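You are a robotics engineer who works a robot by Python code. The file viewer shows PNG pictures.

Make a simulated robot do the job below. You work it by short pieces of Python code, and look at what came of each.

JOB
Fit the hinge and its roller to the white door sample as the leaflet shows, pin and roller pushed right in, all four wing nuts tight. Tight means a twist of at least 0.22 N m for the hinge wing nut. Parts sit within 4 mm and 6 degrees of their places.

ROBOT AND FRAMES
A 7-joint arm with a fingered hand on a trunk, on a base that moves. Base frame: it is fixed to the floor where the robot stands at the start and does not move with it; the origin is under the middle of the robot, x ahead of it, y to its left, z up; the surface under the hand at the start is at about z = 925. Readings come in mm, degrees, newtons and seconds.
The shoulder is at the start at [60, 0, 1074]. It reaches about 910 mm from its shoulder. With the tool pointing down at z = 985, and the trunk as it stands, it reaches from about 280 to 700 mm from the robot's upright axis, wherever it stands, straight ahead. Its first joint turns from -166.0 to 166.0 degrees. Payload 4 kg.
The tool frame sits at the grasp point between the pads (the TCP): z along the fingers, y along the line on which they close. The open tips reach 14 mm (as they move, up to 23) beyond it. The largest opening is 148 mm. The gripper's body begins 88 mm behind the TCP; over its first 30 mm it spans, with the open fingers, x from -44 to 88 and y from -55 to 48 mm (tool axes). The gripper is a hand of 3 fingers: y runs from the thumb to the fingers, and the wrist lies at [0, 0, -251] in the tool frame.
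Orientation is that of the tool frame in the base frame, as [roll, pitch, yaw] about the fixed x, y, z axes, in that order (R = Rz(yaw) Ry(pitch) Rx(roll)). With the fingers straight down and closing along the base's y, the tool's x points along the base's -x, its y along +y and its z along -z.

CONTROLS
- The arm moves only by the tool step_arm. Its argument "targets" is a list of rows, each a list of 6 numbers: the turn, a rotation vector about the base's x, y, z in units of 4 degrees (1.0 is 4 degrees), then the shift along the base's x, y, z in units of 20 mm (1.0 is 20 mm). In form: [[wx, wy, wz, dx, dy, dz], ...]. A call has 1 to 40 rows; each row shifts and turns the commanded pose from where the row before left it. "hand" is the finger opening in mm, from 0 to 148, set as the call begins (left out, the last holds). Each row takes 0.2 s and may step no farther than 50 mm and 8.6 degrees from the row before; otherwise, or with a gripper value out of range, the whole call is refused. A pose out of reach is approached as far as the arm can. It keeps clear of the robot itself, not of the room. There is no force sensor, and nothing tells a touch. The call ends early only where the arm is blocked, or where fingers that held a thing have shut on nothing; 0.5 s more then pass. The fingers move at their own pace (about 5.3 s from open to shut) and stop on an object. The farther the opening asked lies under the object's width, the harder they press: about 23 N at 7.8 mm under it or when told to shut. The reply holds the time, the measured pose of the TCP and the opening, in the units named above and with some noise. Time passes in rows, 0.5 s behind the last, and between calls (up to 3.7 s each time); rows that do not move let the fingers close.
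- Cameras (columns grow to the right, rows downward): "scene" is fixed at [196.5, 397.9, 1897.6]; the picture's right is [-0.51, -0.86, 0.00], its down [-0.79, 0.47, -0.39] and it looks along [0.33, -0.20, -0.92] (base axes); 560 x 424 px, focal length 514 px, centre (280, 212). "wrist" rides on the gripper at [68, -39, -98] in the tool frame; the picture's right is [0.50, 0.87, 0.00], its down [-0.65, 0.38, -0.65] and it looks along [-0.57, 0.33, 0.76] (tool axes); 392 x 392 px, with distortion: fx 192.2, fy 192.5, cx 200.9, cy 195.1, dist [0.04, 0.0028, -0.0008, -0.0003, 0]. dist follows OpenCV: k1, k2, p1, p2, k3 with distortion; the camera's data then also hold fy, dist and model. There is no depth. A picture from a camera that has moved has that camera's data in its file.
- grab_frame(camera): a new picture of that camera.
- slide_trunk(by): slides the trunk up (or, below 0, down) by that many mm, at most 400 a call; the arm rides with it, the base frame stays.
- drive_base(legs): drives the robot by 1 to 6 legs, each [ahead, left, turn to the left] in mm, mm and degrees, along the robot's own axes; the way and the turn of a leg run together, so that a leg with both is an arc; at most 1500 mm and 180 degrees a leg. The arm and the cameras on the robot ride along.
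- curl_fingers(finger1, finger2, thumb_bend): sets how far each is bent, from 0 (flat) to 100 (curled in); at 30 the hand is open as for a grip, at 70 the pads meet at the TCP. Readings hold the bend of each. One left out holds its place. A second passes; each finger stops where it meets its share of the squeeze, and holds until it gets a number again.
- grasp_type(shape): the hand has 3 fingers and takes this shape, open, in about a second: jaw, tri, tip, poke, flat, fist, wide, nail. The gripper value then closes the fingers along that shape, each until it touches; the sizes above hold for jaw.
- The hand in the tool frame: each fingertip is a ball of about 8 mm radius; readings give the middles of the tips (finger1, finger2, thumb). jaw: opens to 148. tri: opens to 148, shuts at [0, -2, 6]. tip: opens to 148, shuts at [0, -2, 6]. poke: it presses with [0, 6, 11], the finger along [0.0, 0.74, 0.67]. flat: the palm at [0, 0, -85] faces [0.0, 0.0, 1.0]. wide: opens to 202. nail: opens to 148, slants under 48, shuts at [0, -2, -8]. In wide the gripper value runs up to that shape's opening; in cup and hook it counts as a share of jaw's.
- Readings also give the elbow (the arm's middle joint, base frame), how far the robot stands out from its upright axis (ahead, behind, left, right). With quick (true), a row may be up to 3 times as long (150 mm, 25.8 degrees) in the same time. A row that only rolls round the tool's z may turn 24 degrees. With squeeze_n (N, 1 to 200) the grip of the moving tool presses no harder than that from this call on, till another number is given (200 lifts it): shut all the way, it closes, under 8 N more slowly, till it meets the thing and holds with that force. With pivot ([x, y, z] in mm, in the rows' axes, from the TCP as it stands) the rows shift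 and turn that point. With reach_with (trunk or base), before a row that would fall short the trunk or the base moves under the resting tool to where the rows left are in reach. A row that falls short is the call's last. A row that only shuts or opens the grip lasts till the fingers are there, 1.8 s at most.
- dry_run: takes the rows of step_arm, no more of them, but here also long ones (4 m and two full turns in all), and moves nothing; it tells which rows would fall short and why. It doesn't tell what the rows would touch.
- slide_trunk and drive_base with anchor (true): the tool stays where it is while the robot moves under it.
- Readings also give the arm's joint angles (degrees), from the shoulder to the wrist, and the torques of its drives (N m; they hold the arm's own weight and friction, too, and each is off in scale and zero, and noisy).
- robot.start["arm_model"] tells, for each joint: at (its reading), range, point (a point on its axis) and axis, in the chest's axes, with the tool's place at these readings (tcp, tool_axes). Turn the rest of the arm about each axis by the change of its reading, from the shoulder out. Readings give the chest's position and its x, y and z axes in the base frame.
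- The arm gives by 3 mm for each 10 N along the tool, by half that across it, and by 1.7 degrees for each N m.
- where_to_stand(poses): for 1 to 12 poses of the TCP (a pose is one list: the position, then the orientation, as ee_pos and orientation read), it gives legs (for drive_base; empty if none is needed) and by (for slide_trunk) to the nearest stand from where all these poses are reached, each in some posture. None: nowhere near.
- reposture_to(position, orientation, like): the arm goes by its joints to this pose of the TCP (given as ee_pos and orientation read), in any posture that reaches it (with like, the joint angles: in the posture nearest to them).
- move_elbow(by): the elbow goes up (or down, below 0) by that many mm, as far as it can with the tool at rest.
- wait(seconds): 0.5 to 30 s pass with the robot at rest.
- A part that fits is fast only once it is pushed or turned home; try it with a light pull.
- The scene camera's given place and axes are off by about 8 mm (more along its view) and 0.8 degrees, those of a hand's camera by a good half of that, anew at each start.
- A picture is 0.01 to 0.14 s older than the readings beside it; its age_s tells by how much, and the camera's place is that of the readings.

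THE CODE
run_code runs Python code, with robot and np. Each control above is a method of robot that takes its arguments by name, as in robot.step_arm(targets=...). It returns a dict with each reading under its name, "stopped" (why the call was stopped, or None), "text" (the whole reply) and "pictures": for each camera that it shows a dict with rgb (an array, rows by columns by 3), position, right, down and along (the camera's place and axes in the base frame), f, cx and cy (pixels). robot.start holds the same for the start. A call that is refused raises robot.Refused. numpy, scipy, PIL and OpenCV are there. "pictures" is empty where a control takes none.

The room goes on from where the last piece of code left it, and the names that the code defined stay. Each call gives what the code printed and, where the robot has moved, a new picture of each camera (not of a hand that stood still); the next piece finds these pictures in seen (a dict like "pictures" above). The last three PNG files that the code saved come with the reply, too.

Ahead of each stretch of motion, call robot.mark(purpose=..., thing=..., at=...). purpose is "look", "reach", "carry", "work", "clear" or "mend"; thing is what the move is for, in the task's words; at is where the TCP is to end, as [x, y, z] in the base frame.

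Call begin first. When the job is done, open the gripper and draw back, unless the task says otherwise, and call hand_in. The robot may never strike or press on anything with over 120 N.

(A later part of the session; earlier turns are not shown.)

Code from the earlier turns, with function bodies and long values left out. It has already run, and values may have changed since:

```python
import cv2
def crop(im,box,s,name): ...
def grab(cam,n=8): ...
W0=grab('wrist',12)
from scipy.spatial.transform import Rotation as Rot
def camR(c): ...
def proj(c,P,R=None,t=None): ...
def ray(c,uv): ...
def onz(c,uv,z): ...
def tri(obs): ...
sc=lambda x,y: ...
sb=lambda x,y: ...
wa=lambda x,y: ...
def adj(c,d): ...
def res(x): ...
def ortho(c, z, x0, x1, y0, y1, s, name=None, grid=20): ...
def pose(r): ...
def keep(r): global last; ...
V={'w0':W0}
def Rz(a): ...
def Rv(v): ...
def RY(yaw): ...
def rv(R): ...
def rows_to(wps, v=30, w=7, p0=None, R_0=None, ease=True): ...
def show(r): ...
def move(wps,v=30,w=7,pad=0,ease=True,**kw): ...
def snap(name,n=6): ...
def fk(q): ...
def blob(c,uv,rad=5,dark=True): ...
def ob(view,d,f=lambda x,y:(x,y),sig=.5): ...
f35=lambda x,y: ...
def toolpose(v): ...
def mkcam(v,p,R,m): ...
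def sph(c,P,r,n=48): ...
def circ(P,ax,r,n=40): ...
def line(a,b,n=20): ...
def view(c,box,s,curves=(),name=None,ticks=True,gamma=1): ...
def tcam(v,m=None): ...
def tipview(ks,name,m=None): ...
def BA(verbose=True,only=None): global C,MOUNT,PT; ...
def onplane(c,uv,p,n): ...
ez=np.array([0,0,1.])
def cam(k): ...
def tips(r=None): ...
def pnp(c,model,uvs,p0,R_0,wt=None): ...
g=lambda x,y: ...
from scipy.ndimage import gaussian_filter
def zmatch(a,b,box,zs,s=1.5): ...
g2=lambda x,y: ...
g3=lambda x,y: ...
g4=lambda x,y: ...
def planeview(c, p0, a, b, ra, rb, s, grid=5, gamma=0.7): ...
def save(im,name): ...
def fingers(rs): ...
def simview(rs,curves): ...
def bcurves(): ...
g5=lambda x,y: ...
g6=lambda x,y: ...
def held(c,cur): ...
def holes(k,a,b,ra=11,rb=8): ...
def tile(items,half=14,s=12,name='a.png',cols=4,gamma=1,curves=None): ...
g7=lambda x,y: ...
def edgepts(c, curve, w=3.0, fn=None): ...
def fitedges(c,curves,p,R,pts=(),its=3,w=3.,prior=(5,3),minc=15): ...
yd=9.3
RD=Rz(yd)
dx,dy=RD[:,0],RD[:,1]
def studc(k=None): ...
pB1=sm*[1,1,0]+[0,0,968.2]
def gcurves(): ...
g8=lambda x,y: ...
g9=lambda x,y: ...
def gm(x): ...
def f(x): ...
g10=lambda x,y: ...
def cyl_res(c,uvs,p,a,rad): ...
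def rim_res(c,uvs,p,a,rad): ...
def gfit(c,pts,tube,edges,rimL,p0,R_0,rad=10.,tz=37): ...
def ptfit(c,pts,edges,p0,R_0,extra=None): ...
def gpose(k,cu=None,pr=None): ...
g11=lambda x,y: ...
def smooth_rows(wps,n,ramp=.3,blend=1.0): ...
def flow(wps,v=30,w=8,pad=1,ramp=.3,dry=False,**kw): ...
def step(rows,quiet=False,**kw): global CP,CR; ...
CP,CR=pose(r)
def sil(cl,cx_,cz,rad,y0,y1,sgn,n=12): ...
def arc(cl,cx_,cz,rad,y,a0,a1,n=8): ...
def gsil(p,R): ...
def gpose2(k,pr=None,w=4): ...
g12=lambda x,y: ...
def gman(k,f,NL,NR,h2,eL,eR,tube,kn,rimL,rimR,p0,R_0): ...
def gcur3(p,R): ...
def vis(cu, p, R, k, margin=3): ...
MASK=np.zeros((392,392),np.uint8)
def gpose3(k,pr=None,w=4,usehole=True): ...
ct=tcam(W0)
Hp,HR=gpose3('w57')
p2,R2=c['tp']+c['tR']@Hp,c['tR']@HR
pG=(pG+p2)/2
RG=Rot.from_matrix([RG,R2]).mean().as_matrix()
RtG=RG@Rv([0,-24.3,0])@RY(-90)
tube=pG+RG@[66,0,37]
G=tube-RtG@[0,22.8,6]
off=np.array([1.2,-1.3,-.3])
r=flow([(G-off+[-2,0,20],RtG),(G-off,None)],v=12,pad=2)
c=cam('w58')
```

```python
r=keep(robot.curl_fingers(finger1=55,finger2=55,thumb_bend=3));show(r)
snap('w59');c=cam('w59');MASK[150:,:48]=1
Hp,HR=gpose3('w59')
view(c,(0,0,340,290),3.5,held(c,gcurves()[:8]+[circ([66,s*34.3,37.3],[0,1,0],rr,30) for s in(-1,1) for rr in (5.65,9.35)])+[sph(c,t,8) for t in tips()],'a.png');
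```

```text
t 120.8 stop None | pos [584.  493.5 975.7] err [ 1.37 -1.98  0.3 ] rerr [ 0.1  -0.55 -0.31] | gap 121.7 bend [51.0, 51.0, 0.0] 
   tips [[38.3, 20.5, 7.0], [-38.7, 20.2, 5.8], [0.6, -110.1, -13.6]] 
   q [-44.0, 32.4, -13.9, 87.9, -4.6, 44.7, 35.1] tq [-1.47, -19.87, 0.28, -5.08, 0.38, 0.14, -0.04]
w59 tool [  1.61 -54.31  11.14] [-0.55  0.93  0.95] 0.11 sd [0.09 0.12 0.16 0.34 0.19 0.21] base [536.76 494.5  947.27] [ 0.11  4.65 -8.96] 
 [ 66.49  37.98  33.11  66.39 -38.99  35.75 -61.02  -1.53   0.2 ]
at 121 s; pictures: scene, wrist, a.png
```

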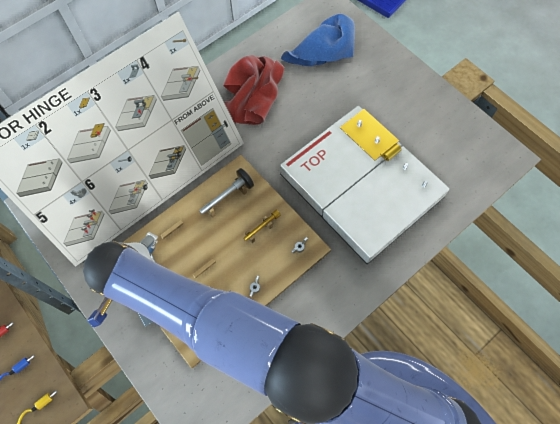

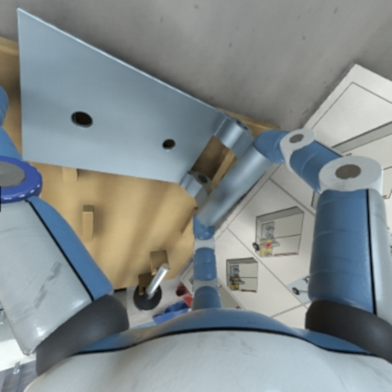

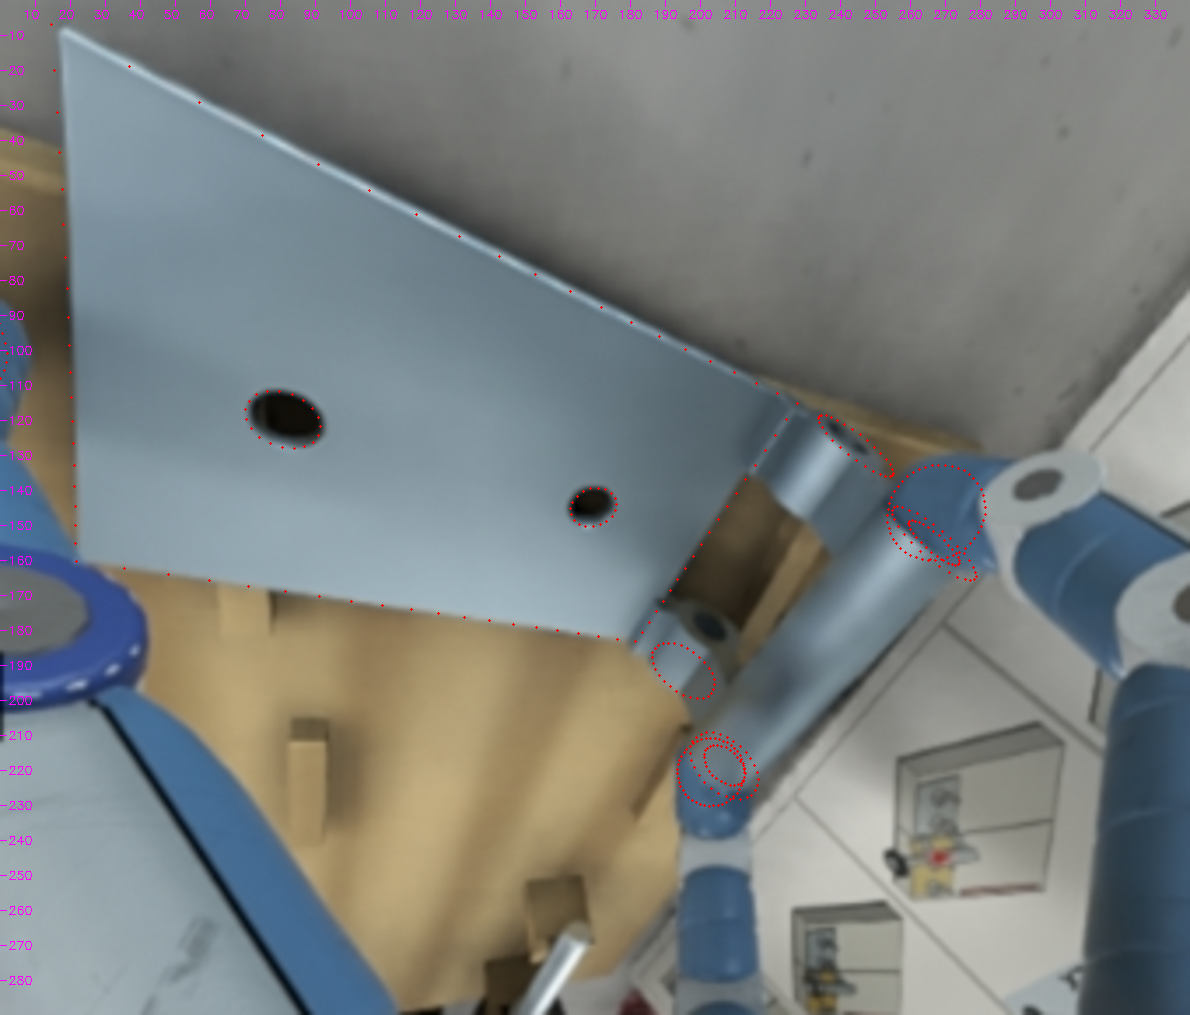

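```python
r=keep(robot.curl_fingers(thumb_bend=10));show(r)
snap('w60');c=cam('w60');MASK[70:,:36]=1
Hp,HR=gpose3('w60',(Hp,HR))
view(c,(0,0,340,290),3.5,held(c,gcurves()[:8]+[circ([66,s*34.3,37.3],[0,1,0],rr,30) for s in(-1,1) for rr in (5.65,9.35)])+[sph(c,t,8) for t in tips()],'a.png');
```

```text
t 122.1 stop None | pos [583.  495.  976.6] err [ 0.37 -0.48  1.2 ] rerr [-0.02  0.15 -0.42] | gap 117.8 bend [51.0, 51.0, 18.0] 
   tips [[38.0, 20.7, 6.8], [-37.8, 20.0, 7.1], [0.3, -104.2, -6.9]] 
   q [-43.8, 32.5, -13.7, 87.6, -4.4, 45.3, 34.8] tq [-0.89, -19.25, -0.08, -5.53, 0.2, -0.02, -0.1]
w60 tool [  0.53 -53.87  14.72] [-0.53 -1.36 -0.03] 0.16 sd [0.15 0.14 0.36 0.49 0.31 0.35] base [536.96 495.22 945.12] [-2.52  5.02 -8.94] 
 [ 64.72  37.24  38.12  64.89 -38.53  35.91 -54.77  -0.71  -0.51]
at 122 s; pictures: scene, wrist, a.png
```

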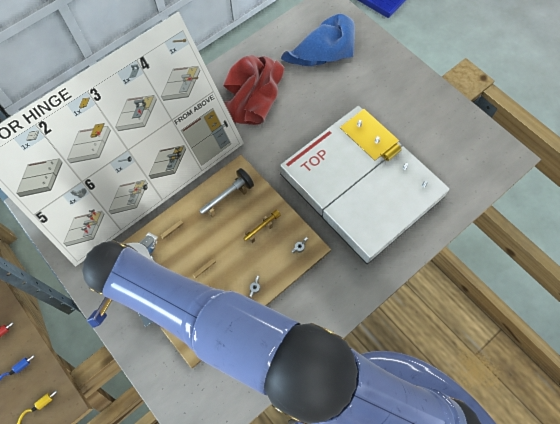

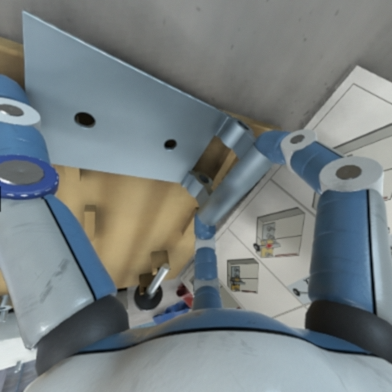

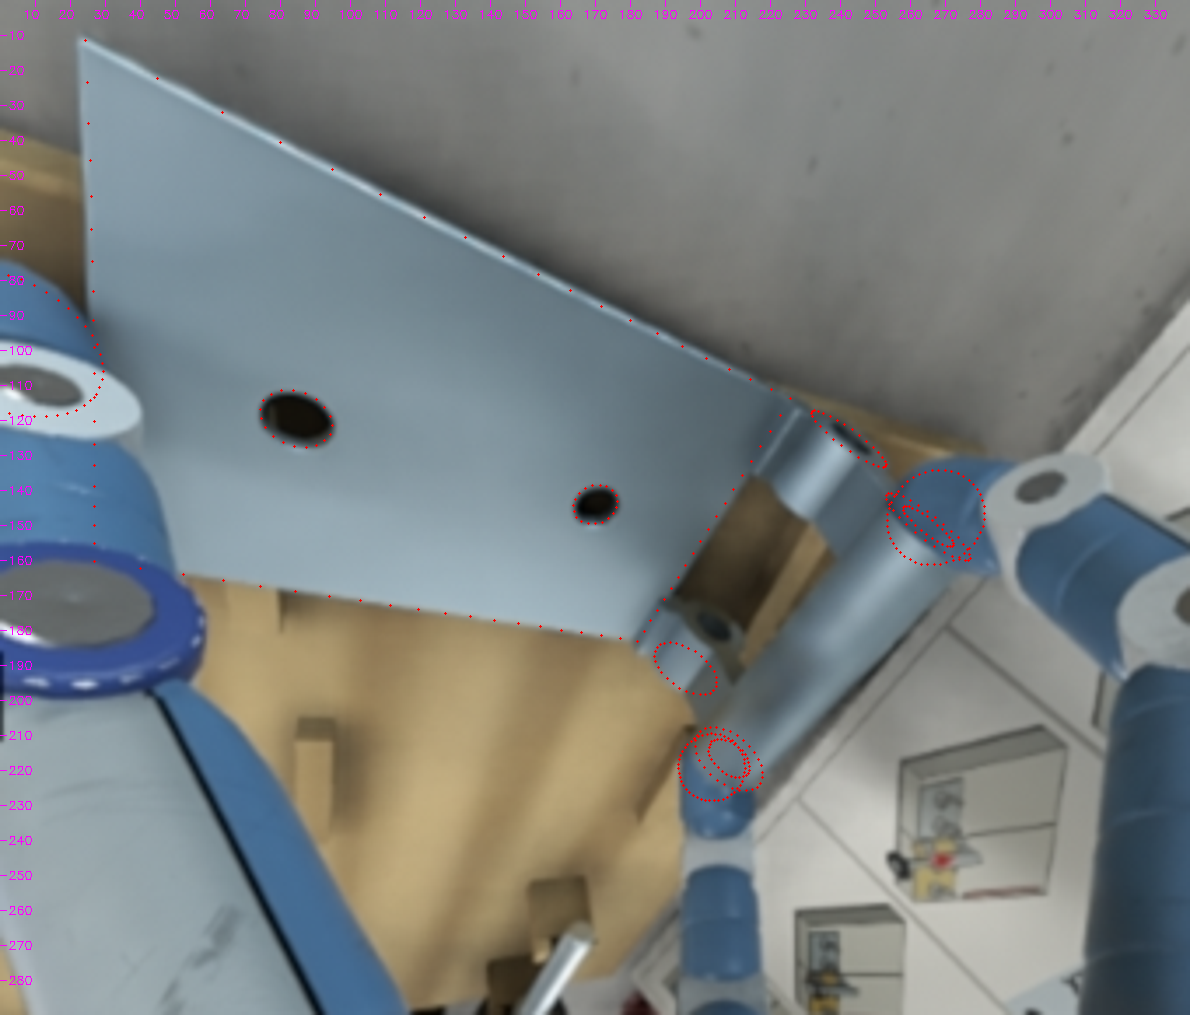

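```python
r=step([list(RG[:,1]*(-1.0/4))+[0,0,0.03]],pivot=(CR@[0,20.5,6.5]).tolist())
r=keep(robot.curl_fingers(thumb_bend=14.5));show(r)
snap('w61');MASK[70:,:50]=1;Hp,HR=gpose3('w61',(Hp,HR),w=5)
robot.mark(purpose='carry',thing='grey hinge leaf',at=(CP+[0,0,12]).tolist())
r=move([(CP+[-1,0,12],None)],v=4,ease=False)
snap('w62');Hp,HR=gpose3('w62',(Hp,HR),w=5)
r=keep(robot.wait(seconds=1.5));show(r)
snap('w63');Hp,HR=gpose3('w63',(Hp,HR))
for k in('w60','w61','w62','w63'): print(holes(k,(170,144),(85,120),10,15).ravel())
save(np.vstack([view(cam(k),(0,0,330,250),2.6) for k in('w61','w63')]),'a.png')
```

```text
t 122.8 stop None | pos [584.9 493.8 976.1] err [ 2.26 -1.68  0.47] rerr [-0.02  0.05 -0.22] | gap 120.0 bend [51.0, 51.0, 14.0] 
   tips [[37.2, 19.7, 8.0], [-36.7, 20.1, 6.5], [0.2, -108.3, -9.5]] 
   q [-44.4, 32.2, -14.2, 88.5, -5.1, 44.0, 35.6] tq [-1.25, -19.95, -0.37, -5.27, 0.12, 0.09, -0.05]
t 124.1 stop None | pos [584.6 493.9 976. ] err [ 1.96 -1.58  0.37] rerr [-0.02  0.15 -0.32] | gap 119.5 bend [51.0, 51.0, 24.0] 
   tips [[37.2, 19.7, 8.0], [-36.7, 20.1, 6.5], [0.2, -108.3, -9.5]] 
   q [-44.4, 32.2, -14.1, 88.4, -5.0, 44.2, 35.5] tq [-1.17, -19.89, -0.31, -5.19, 0.17, 0.16, -0.05]
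w61 tool [  0.75 -54.3   13.63] [ 0.3  -1.1  -0.22] 0.15 sd [0.15 0.14 0.35 0.47 0.3  0.33] base [537.57 494.08 944.02] [-2.37  4.94 -8.67] 
 [ 64.78  36.05  36.63  64.85 -37.87  36.74 -58.72  -0.78  -1.46]
t 125.4 stop None | pos [583.4 494.3 987.4] err [ 1.76 -1.18 -0.23] rerr [-0.12  0.15 -0.32] | gap 107.0 bend [51.0, 52.0, 30.0] 
   tips [[38.4, 18.7, 7.2], [-36.8, 18.1, 7.3], [0.0, -96.6, -1.9]] 
   q [-44.5, 31.2, -14.2, 87.8, -5.2, 45.9, 35.4] tq [-0.62, -23.43, -1.27, -7.67, -0.25, -0.56, -0.02]
w62 tool [  2.91 -53.59  15.51] [ 2.5  -0.07  2.46] 0.32 sd [0.17 0.14 0.43 0.6  0.45 0.41] base [537.67 496.52 954.79] [ -0.75   7.33 -10.77] 
 [ 59.33  38.53  39.36  61.79 -36.62  40.31 -46.09  -4.79  -3.78]
t 126.9 stop None | pos [583.6 494.4 987. ] err [ 1.96 -1.08 -0.63] rerr [-0.12  0.05 -0.32] | gap 113.8 bend [51.0, 52.0, 30.0] 
   tips [[38.4, 18.7, 7.2], [-36.8, 18.1, 7.3], [0.7, -103.8, -5.4]] 
   q [-44.7, 31.2, -14.3, 87.9, -5.3, 45.6, 35.6] tq [-0.39, -23.25, -1.12, -8.23, -0.14, -0.49, -0.04]
w63 tool [  1.23 -55.61  21.18] [-5.99 -1.19 -0.32] 0.1 sd [0.1  0.11 0.24 0.38 0.25 0.24] base [537.49 494.95 947.92] [-1.97 -1.44 -8.52] 
 [ 66.07  36.53  37.41  65.7  -38.65  35.51 -54.1   -0.87  10.08]
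[170.54 144.29  84.86 119.59]
[169.82 144.12  83.07 120.07]
[170.4  139.99  87.22 110.58]
[170.35 140.05  87.04 110.82]
at 127 s; pictures: scene, wrist, a.png
```

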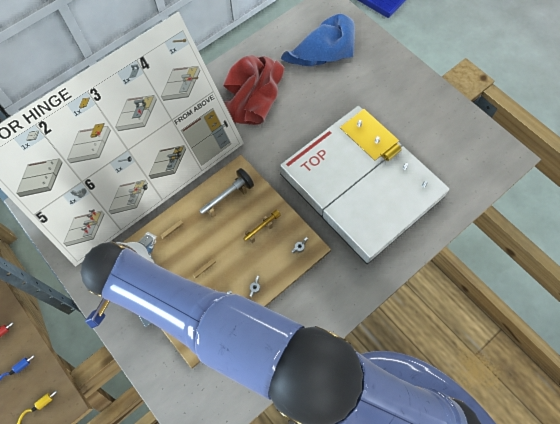

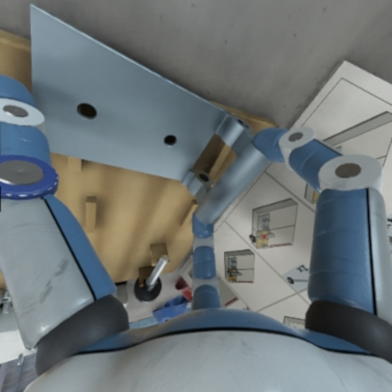

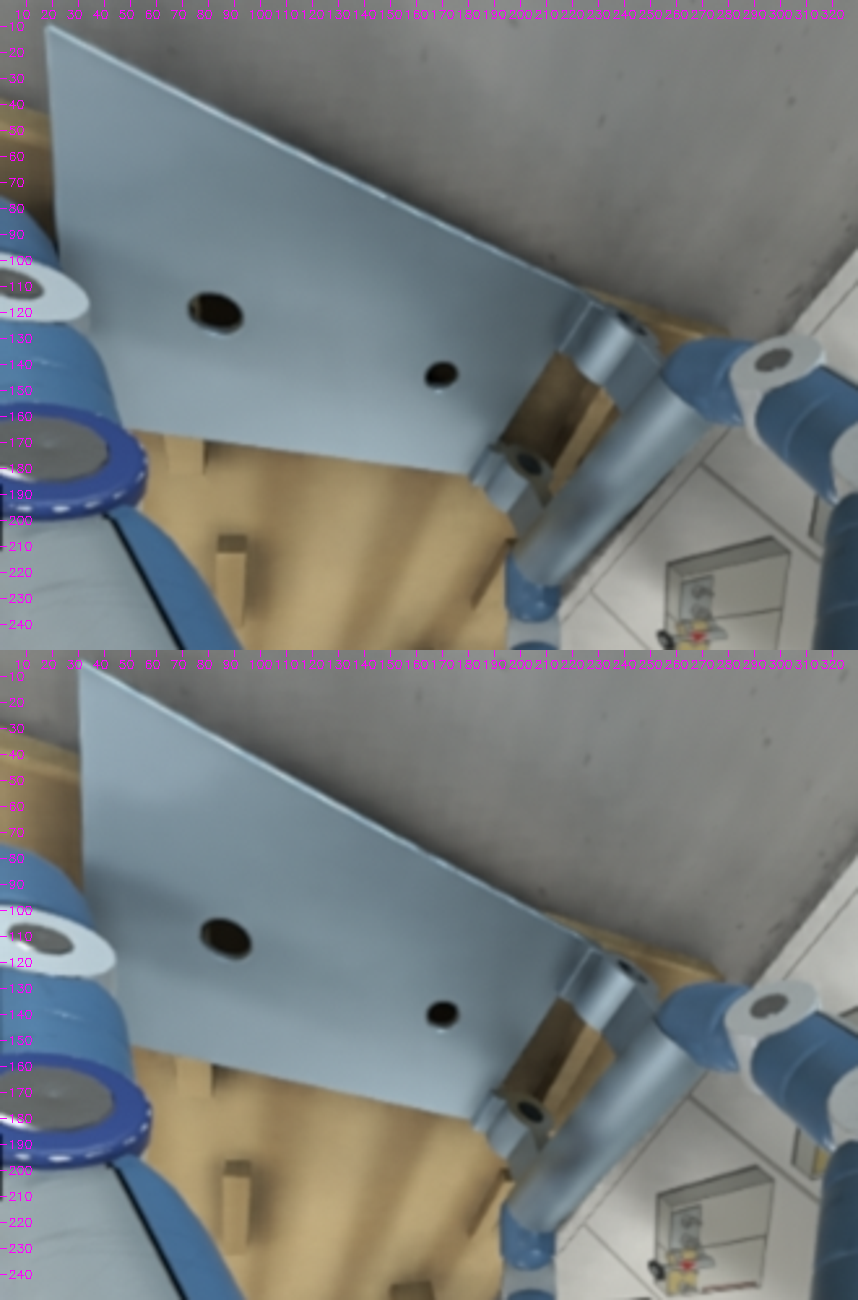

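```python
gx=Rz(0.8)[:,0]
def rel(a,b,th): th=np.radians(th);return a*np.cos(th)-b*np.sin(th),a*np.sin(th)+b*np.cos(th)
X0,Z0=rel(-100,-40,1.4)
wps=[(CP-(rel(-100,-40,t)[0]-X0)*gx-(rel(-104,-40,t)[1]-Z0)*ez,None) for t in (10,20,30)]
robot.mark(purpose='carry',thing='grey hinge leaf',at=wps[-1][0].tolist())
r=flow(wps,v=9)
snap('w64');c=cam('w64')
tubeT=Hp+HR@[66,0,37.3];HR0=HR.copy()
def hang(dth): R=HR0@Rv([0,-dth,0]);return tubeT-R@[66,0,37.3],R
Hp,HR=hang(27)
view(c,(0,0,340,290),3.5,held(c,gcurves()[:8])+[sph(c,t,8) for t in tips()],'a.png');
```

```text
t 128.7 stop None | pos [ 549.9  494.9 1030.8] err [ 0.65 -0.12 -1.04] rerr [-0.11 -0.05 -0.32] | gap 113.9 bend [51.0, 52.0, 30.0] 
   tips [[38.4, 18.7, 7.2], [-36.8, 18.1, 7.3], [0.7, -103.8, -5.4]] 
   q [-48.0, 24.2, -14.9, 90.9, -7.3, 49.9, 38.2] tq [-0.29, -20.81, -0.92, -8.91, -0.18, -0.42, -0.07]
at 129 s; pictures: scene, wrist, a.png
```

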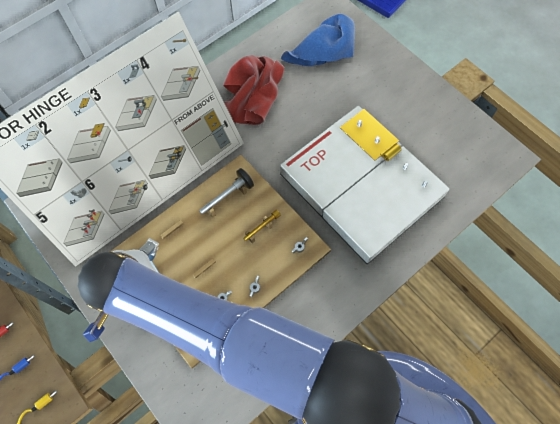

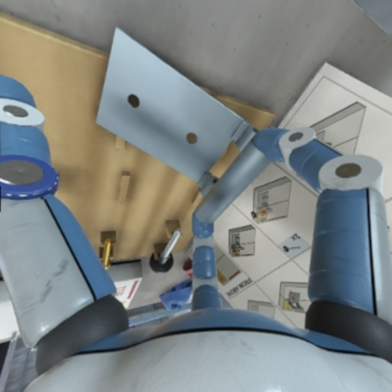

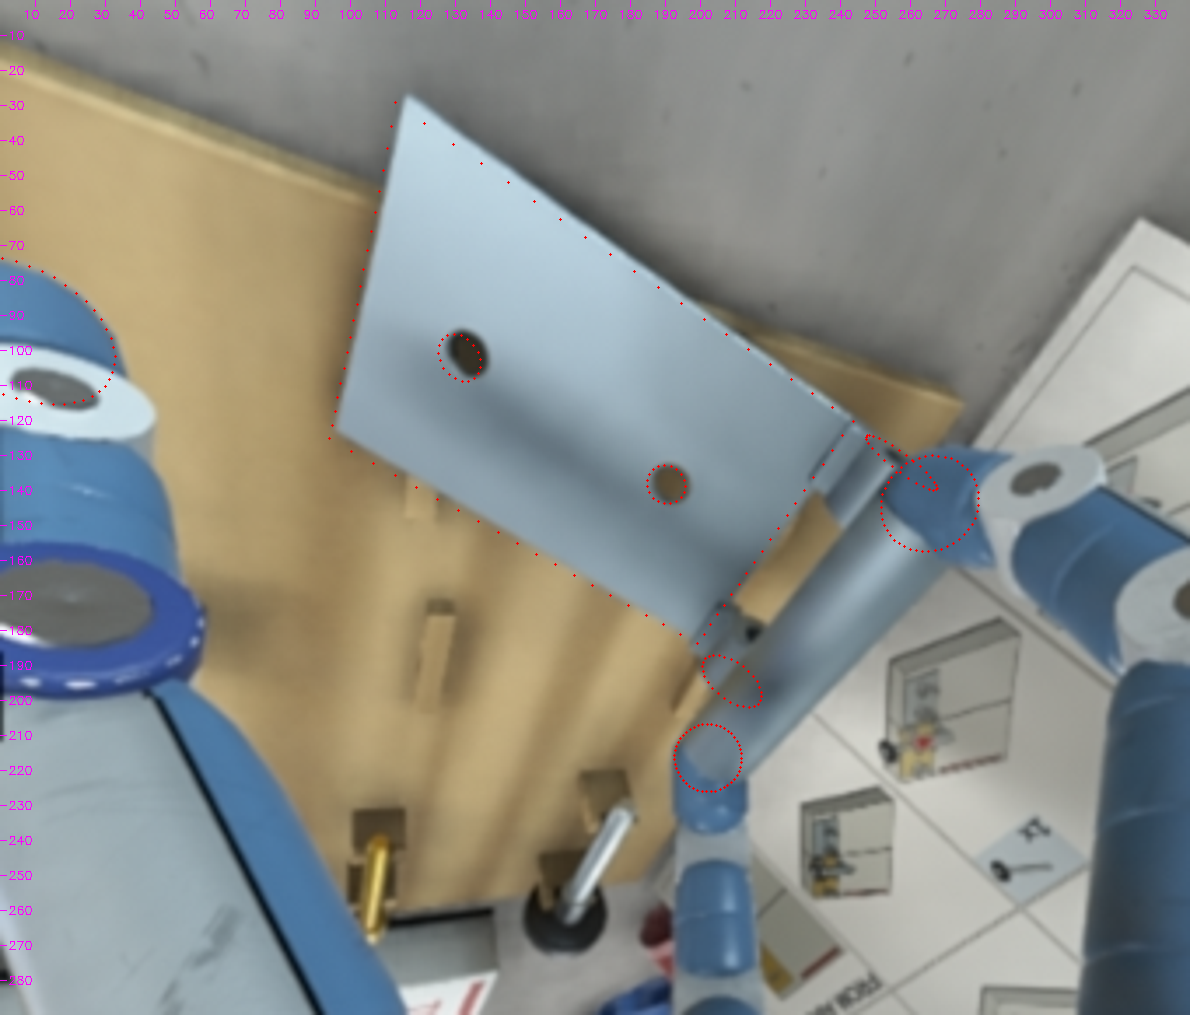

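```python
Hp,HR=gpose3('w64',hang(28))
X0,Z0=rel(-113,-40,29)
wps=[(CP-(rel(-113,-40,t)[0]-X0)*gx-(rel(-113,-40,t)[1]-Z0)*ez+[0,0,dz],None) for t,dz in ((36,2),(43,8),(45,22))]
r=flow(wps,v=9,pad=3)
snap('w65');c=cam('w65')
def findhang(k,ths):
    best=[];g_=V[k]['rgb'].astype(np.float32);gx_=cv2.Sobel(g_,-1,1,0);gy_=cv2.Sobel(g_,-1,0,1);mag=gaussian_filter(np.sqrt((gx_**2+gy_**2).sum(2)),1.5)
    for t in ths:
        p,R=hang(t);uv=proj(ct,p+np.vstack(gcurves()[:6])@R.T).astype(int).clip(0,391);best.append(mag[uv[:,1],uv[:,0]].mean())
    return ths[np.argmax(best)]
th=findhang('w65',np.arange(20,60,.5));print(th)
Hp,HR=gpose3('w65',hang(th))
view(c,(60,0,340,260),3.5,held(c,gcurves()[:8])+[sph(c,t,8) for t in tips()],'a.png');
```

```text
w64 tool [  1.8  -40.67  53.8 ] [-34.17  -0.48   0.25] 0.1 sd [0.09 0.09 0.25 0.3  0.32 0.18] base [530.12 495.44 966.56] [  1.44 -29.55  -8.42] 
 [ 66.29  36.68  36.01  66.08 -38.52  35.43 -52.03  -1.91  69.13]
t 131.0 stop None | pos [ 522.4  494.  1071.6] err [ 0.96 -0.64 -0.66] rerr [-0.12  0.05 -0.32] | gap 113.9 bend [51.0, 52.0, 30.0] 
   tips [[38.4, 18.7, 7.2], [-36.8, 18.1, 7.3], [0.7, -103.8, -5.4]] 
   q [-50.6, 18.5, -14.9, 91.7, -9.1, 55.3, 40.3] tq [-0.31, -19.44, -0.82, -8.77, -0.27, -0.47, -0.05]
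35.5
w65 tool [  1.71 -33.76  61.24] [-41.68  -0.51   0.26] 0.09 sd [0.11 0.09 0.32 0.27 0.37 0.2 ] base [ 510.81  495.31 1002.71] [  2.11 -36.91  -8.28] 
 [ 66.03  36.71  36.21  65.8  -38.49  35.66 -46.92  -1.95  84.51]
at 131 s; pictures: scene, wrist, a.png
```

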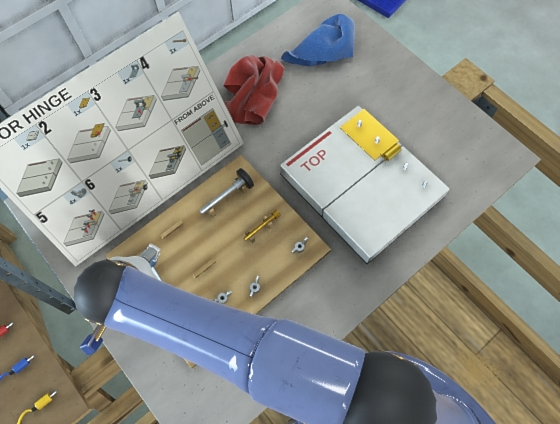

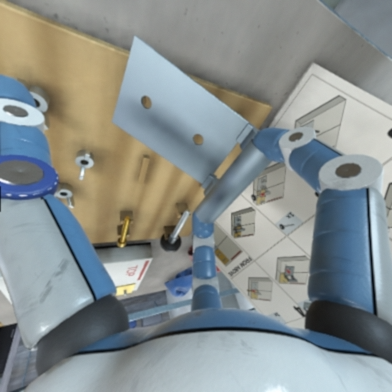

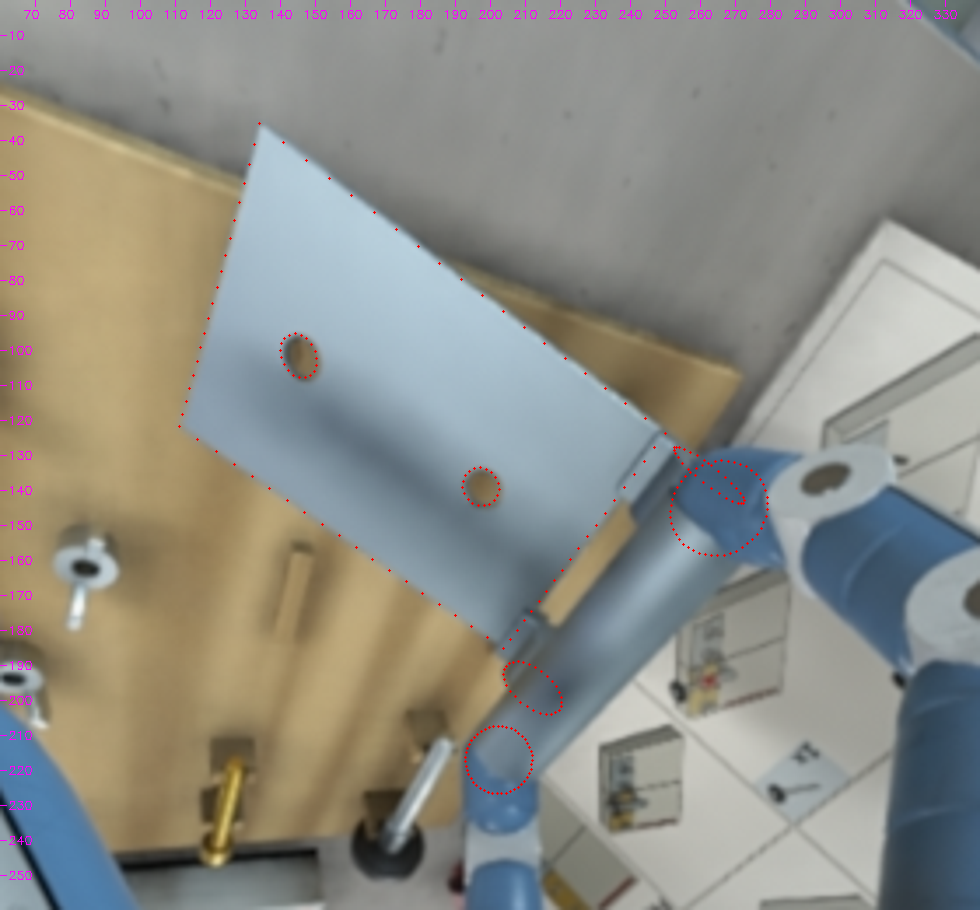

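```python
tubeT=Hp+HR@[66,0,37.3];HR0=HR@Rv([0,37,0])   # hang(th): th = droop
Rt=RD@HR0.T; print(rv(Rt@RY(yd-90).T))
seam=(PT['t1']+PT['t2']+PT['t3']+PT['t4'])/4; ZT=981.4
t4=seam-91.75*dx;t4[2]=ZT
def tcp_for(th,h): # hole 2 centre h above the stud top
    X,Z=rel(-91.75,-38.6,th);return t4-X*dx+(h-Z)*ez-Rt@tubeT
T=tcp_for(37,12);print(T,seam)
robot.mark(purpose='carry',thing='grey hinge leaf',at=tcp_for(0,-14.5).tolist())
wps=[(CP+[-3,-25,24],None),([505,380,1108],Rt),(T+60*dy+[0,0,18],None),(T,None)]
rows=flow(wps,v=26,w=3,pad=3,dry=True)
r=step(rows)
snap('w66');c=cam('w66');th=findhang('w66',np.arange(25,55,.5));print(th)
Hp,HR=gpose3('w66',hang(th),usehole=False)
view(c,(60,0,340,260),3.5,held(c,gcurves()[:8])+studc()+[pB1+cu@RD.T for cu in bcurves()],'a.png');
```

```text
[  3.47 -19.31   0.47]
[ 476.57  -60.85 1078.95] [536.18 -49.2  981.16]
32 every row is in reach
fingertips at the last pose, as now bent (base frame): [[491.0, -21.0, 1079.0], [503.0, -95.0, 1079.0], [379.0, -79.0, 1050.0]]
t 137.5 stop None | pos [ 477.3  -63.4 1078.5] err [ 0.73 -2.55 -0.45] rerr [-0.25  0.18 -0.41] | gap 113.7 bend [51.0, 52.0, 30.0] 
   tips [[38.7, 18.6, 7.8], [-36.8, 18.1, 7.3], [0.7, -103.8, -5.4]] 
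   q [-3.5, 19.5, -57.5, 98.5, 37.1, 65.2, -74.8] tq [-0.23, -14.77, -2.13, -8.47, 0.59, -0.23, -0.05]
40.0
w66 tool [  0.78 -31.69  65.56] [-44.33  -0.91  -0.08] 0.12 sd [0.21 0.24 0.69 0.51 0.7  0.48] base [ 468.61  -62.49 1006.72] [  5.63 -39.06  -0.11] 
 [ 67.07  37.28  37.63  66.71 -38.22  37.1  -43.44  -1.46  91.36]
at 138 s; pictures: scene, wrist, a.png
```

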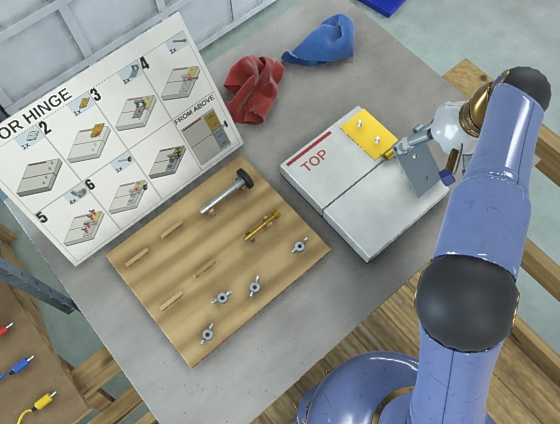

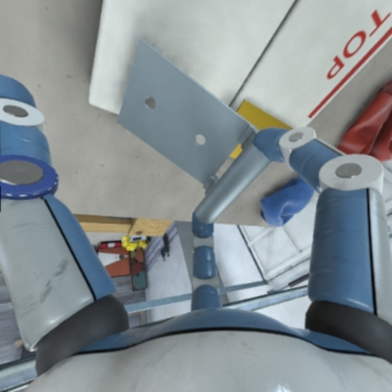

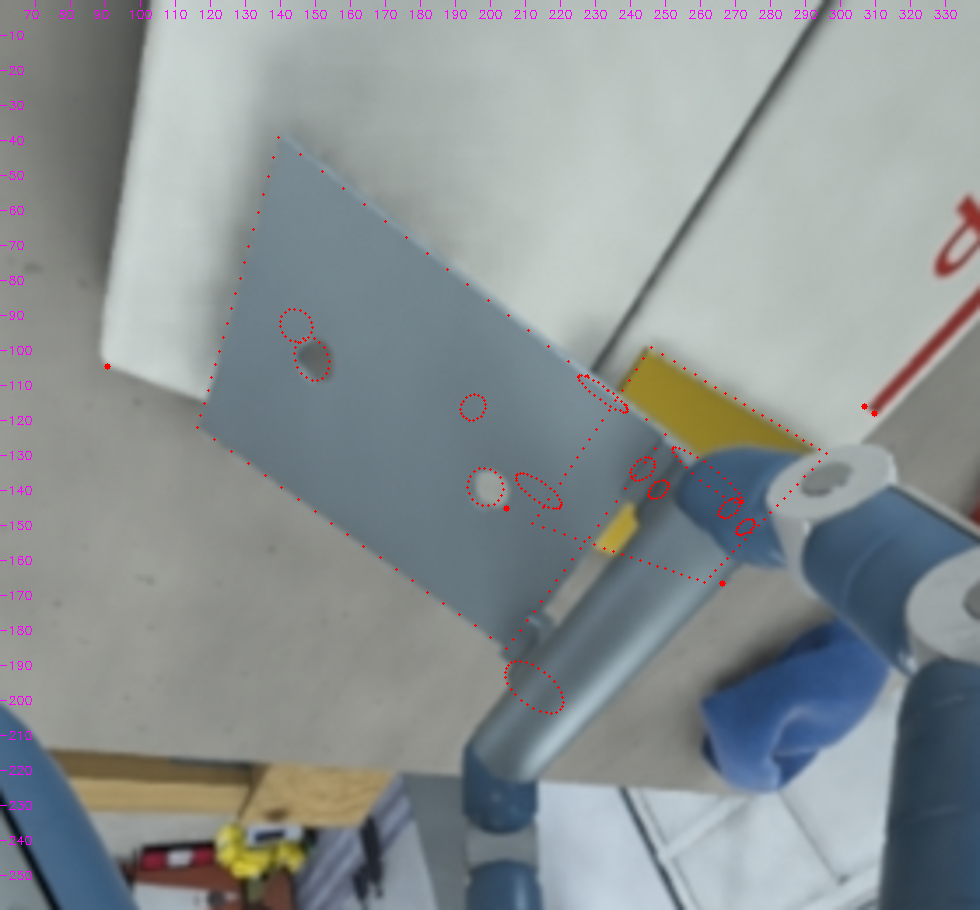

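```python
def gpose4(k,pr,h1=None,h2=None,w=3):
    c=cam(k);p,R=pr
    pts=[(np.array([66,0,37.3]),proj(ct,tubeT)[0],.7)]
    if h1: pts.append((np.array([25.75,0,-1.35]),h1,.25))
    if h2: pts.append((np.array([-25.75,0,-1.35]),h2,.25))
    for ww in (w,2.5):
        cus=[vis(cu,p,R,k) for cu in gcur3(p,R)];cus=[x for x in cus if len(x)>2]
        p,R,e_,sd=fitedges(tcam(V[k]),cus,p,R,pts,w=ww,prior=(2,2))
    Rb_=c['tR']@R;pb=c['tp']+c['tR']@p
    print(k,round(e_,2),'rot(door)',rv(RD.T@Rb_),'h2-t4',(pb+Rb_@[-25.75,0,-1.35]-t4)@RD,'h1-t3',(pb+Rb_@[25.75,0,-1.35]-t4-51.5*dx)@RD,'knuckle',(pb+Rb_@[66,0,8]-seam)@RD+[0,0,seam[2]-976.3],'tubeT',p+R@[66,0,37.3])
    return p,R
Hp,HR=gpose4('w66',hang(39.7),(200.2,139.7),(150,102.3))
h2=c['tp']+c['tR']@(Hp+HR@[-25.75,0,-1.35]);d=t4+[0,0,4.5]-h2;print(d)
r=move([(CP+d*[1,1,.5],None),(CP+d,None)],v=4,ease=False,pad=1)
snap('w67');c=cam('w67')
view(c,(80,20,280,200),5,held(c,gcurves()[:8])+studc(),'a.png');tile([('w67',(150,101))],half=16,s=16,cols=1,name='b.png')
```

```text
w66 0.25 rot(door) [  0.6  -38.81  -0.21] h2-t4 [ 3.58 -1.66  9.63] h1-t3 [-7.78 -2.01 41.91] knuckle [-22.53  -2.36  79.51] tubeT [ 0.35 18.58  7.02]
[-3.8   1.06 -5.13]
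t 138.4 stop None | pos [ 474.6  -62.1 1073.3] err [ 1.84 -2.31 -0.52] rerr [-0.25  0.18 -0.41] | gap 113.7 bend [51.0, 52.0, 30.0] 
   tips [[38.7, 18.6, 7.8], [-36.8, 18.1, 7.3], [0.7, -103.8, -5.4]] 
   q [-3.6, 19.1, -57.3, 99.8, 37.1, 64.1, -75.4] tq [-0.62, -14.9, -2.04, -8.02, 0.57, -0.18, -0.02]
0 w67 origin (np.int64(134), np.int64(85))
at 138 s; pictures: scene, wrist, a.png, b.png
```

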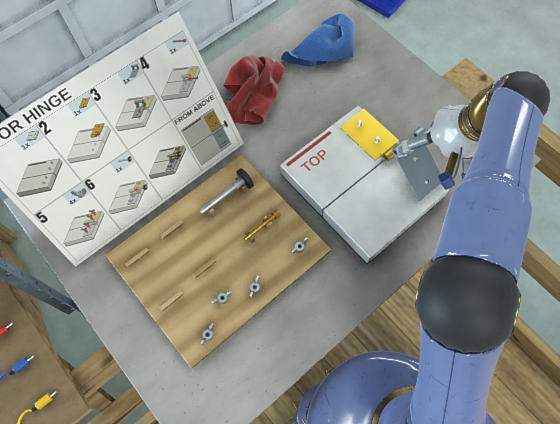

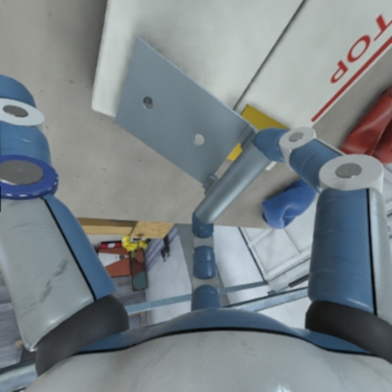

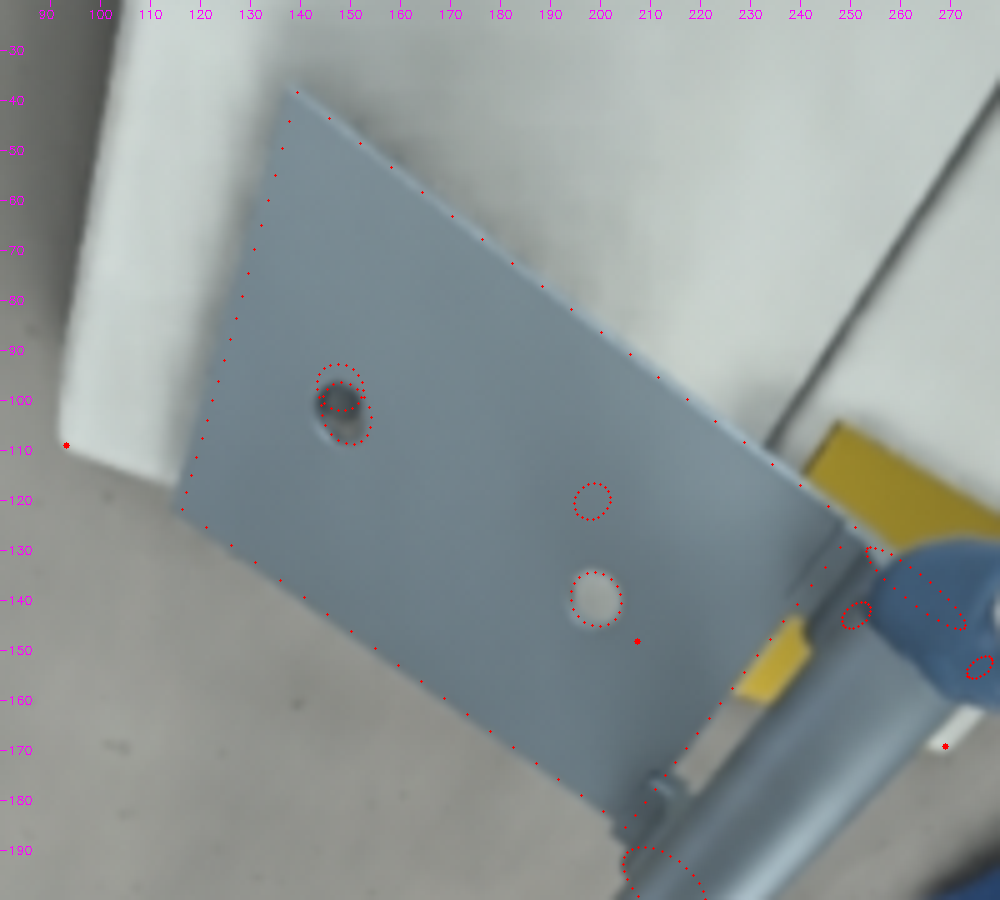

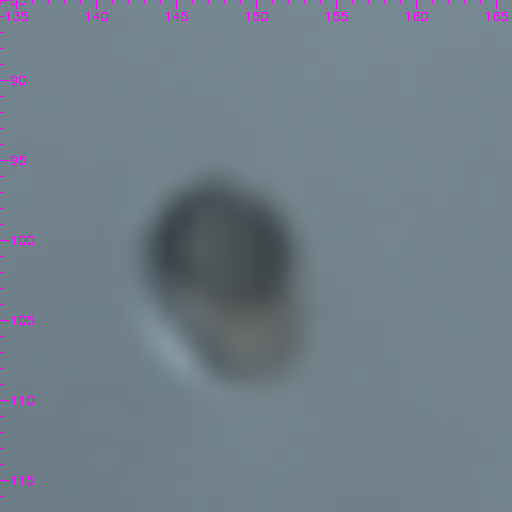

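```python
Hp,HR=gpose4('w67',hang(39),(199.6,139.7),(148.3,102.6))
def tubepos(th,cx_,h): X,Z=rel(-91.75,-38.65,th);return (cx_-X)*dx+(h-Z)*ez
base=CP-tubepos(38.1,0.3,3.6)+0.5*dy
wps=[(base+tubepos(*a),None) for a in((38.1,-1,1),(36,-1,-1.3),(30,-.6,-1.6),(24,-.3,-1.8),(19,0,-3),(14.5,0,-6))]
r=flow(wps,v=7,ramp=.2)
snap('w68');c=cam('w68');th=findhang('w68',np.arange(0,25,.5));print(th)
Hp,HR=gpose4('w68',hang(th))
view(c,(30,0,290,230),4.5,held(c,gcurves()[:8])+studc(),'a.png');
```

```text
w67 0.18 rot(door) [  1.78 -38.65   1.11] h2-t4 [-1.77 -1.97  4.69] h1-t3 [-13.06  -1.57  36.86] knuckle [-27.72  -1.57  74.41] tubeT [ 0.1  16.16  5.66]
t 140.6 stop None | pos [ 503.7  -55.2 1036.7] err [ 0.92 -0.83 -0.88] rerr [-0.15 -0.41 -0.32] | gap 113.5 bend [51.0, 52.0, 30.0] 
   tips [[39.0, 18.2, 6.0], [-36.8, 18.1, 7.3], [0.7, -103.8, -5.4]] 
   q [-1.6, 24.2, -53.2, 100.2, 42.4, 60.0, -77.0] tq [-0.62, -16.44, -2.44, -6.81, 0.45, -0.12, -0.05]
16.0
w68 0.12 rot(door) [ -0.64 -16.8    0.18] h2-t4 [-0.19  0.98 -6.74] h1-t3 [-2.39  1.22  8.14] knuckle [-6.81  1.51 33.82] tubeT [ 2.22 17.23  5.23]
at 141 s; pictures: scene, wrist, a.png
```

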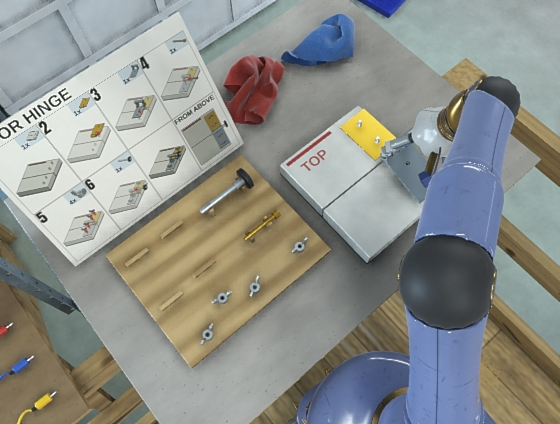

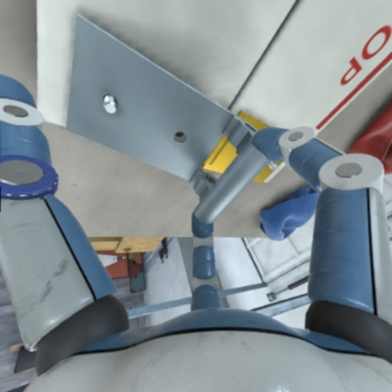

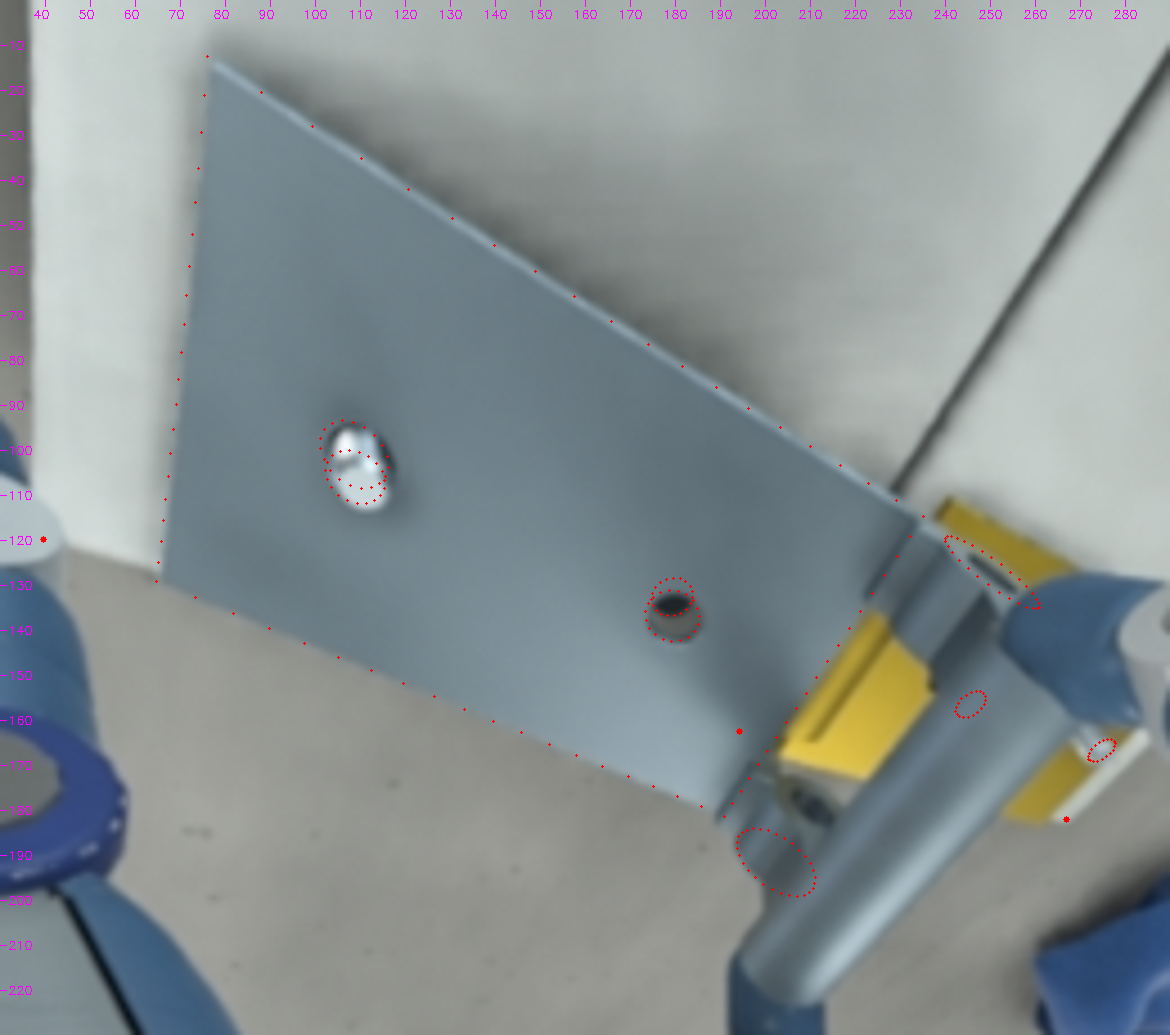

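```python
base=CP-tubepos(16.8,-.2,-6.7)-0.9*dy
wps=[(base+tubepos(*a),None) for a in((15,.5,-8.2),(12,.9,-9.4),(9.7,.7,-10.2))]
r=flow(wps,v=3.5,ramp=.2)
snap('w69');c=cam('w69');th=findhang('w69',np.arange(0,25,.5));print(th)
Hp,HR=gpose4('w69',hang(th))
view(c,(30,0,290,230),4.5,held(c,gcurves()[:8])+studc(),'a.png');view(c,(170,110,270,210),10,[],'b.png');
```

```text
t 142.1 stop None | pos [ 511.6  -56.  1025.2] err [ 0.62 -2.06  1.08] rerr [-0.11  0.   -0.12] | gap 113.4 bend [51.0, 52.0, 30.0] 
   tips [[39.0, 18.2, 6.0], [-36.7, 16.8, 7.1], [0.7, -103.8, -5.4]] 
   q [-1.9, 26.9, -53.6, 99.7, 44.9, 59.8, -78.3] tq [-0.24, -17.76, -2.54, -7.83, 0.55, -0.23, -0.02]
8.5
w69 0.1 rot(door) [-0.2  -9.04  0.03] h2-t4 [ 0.47  0.18 -8.49] h1-t3 [-0.17  0.23 -0.4 ] knuckle [-2.14  0.29 20.26] tubeT [ 2.16 17.25  5.57]
at 142 s; pictures: scene, wrist, a.png, b.png
```

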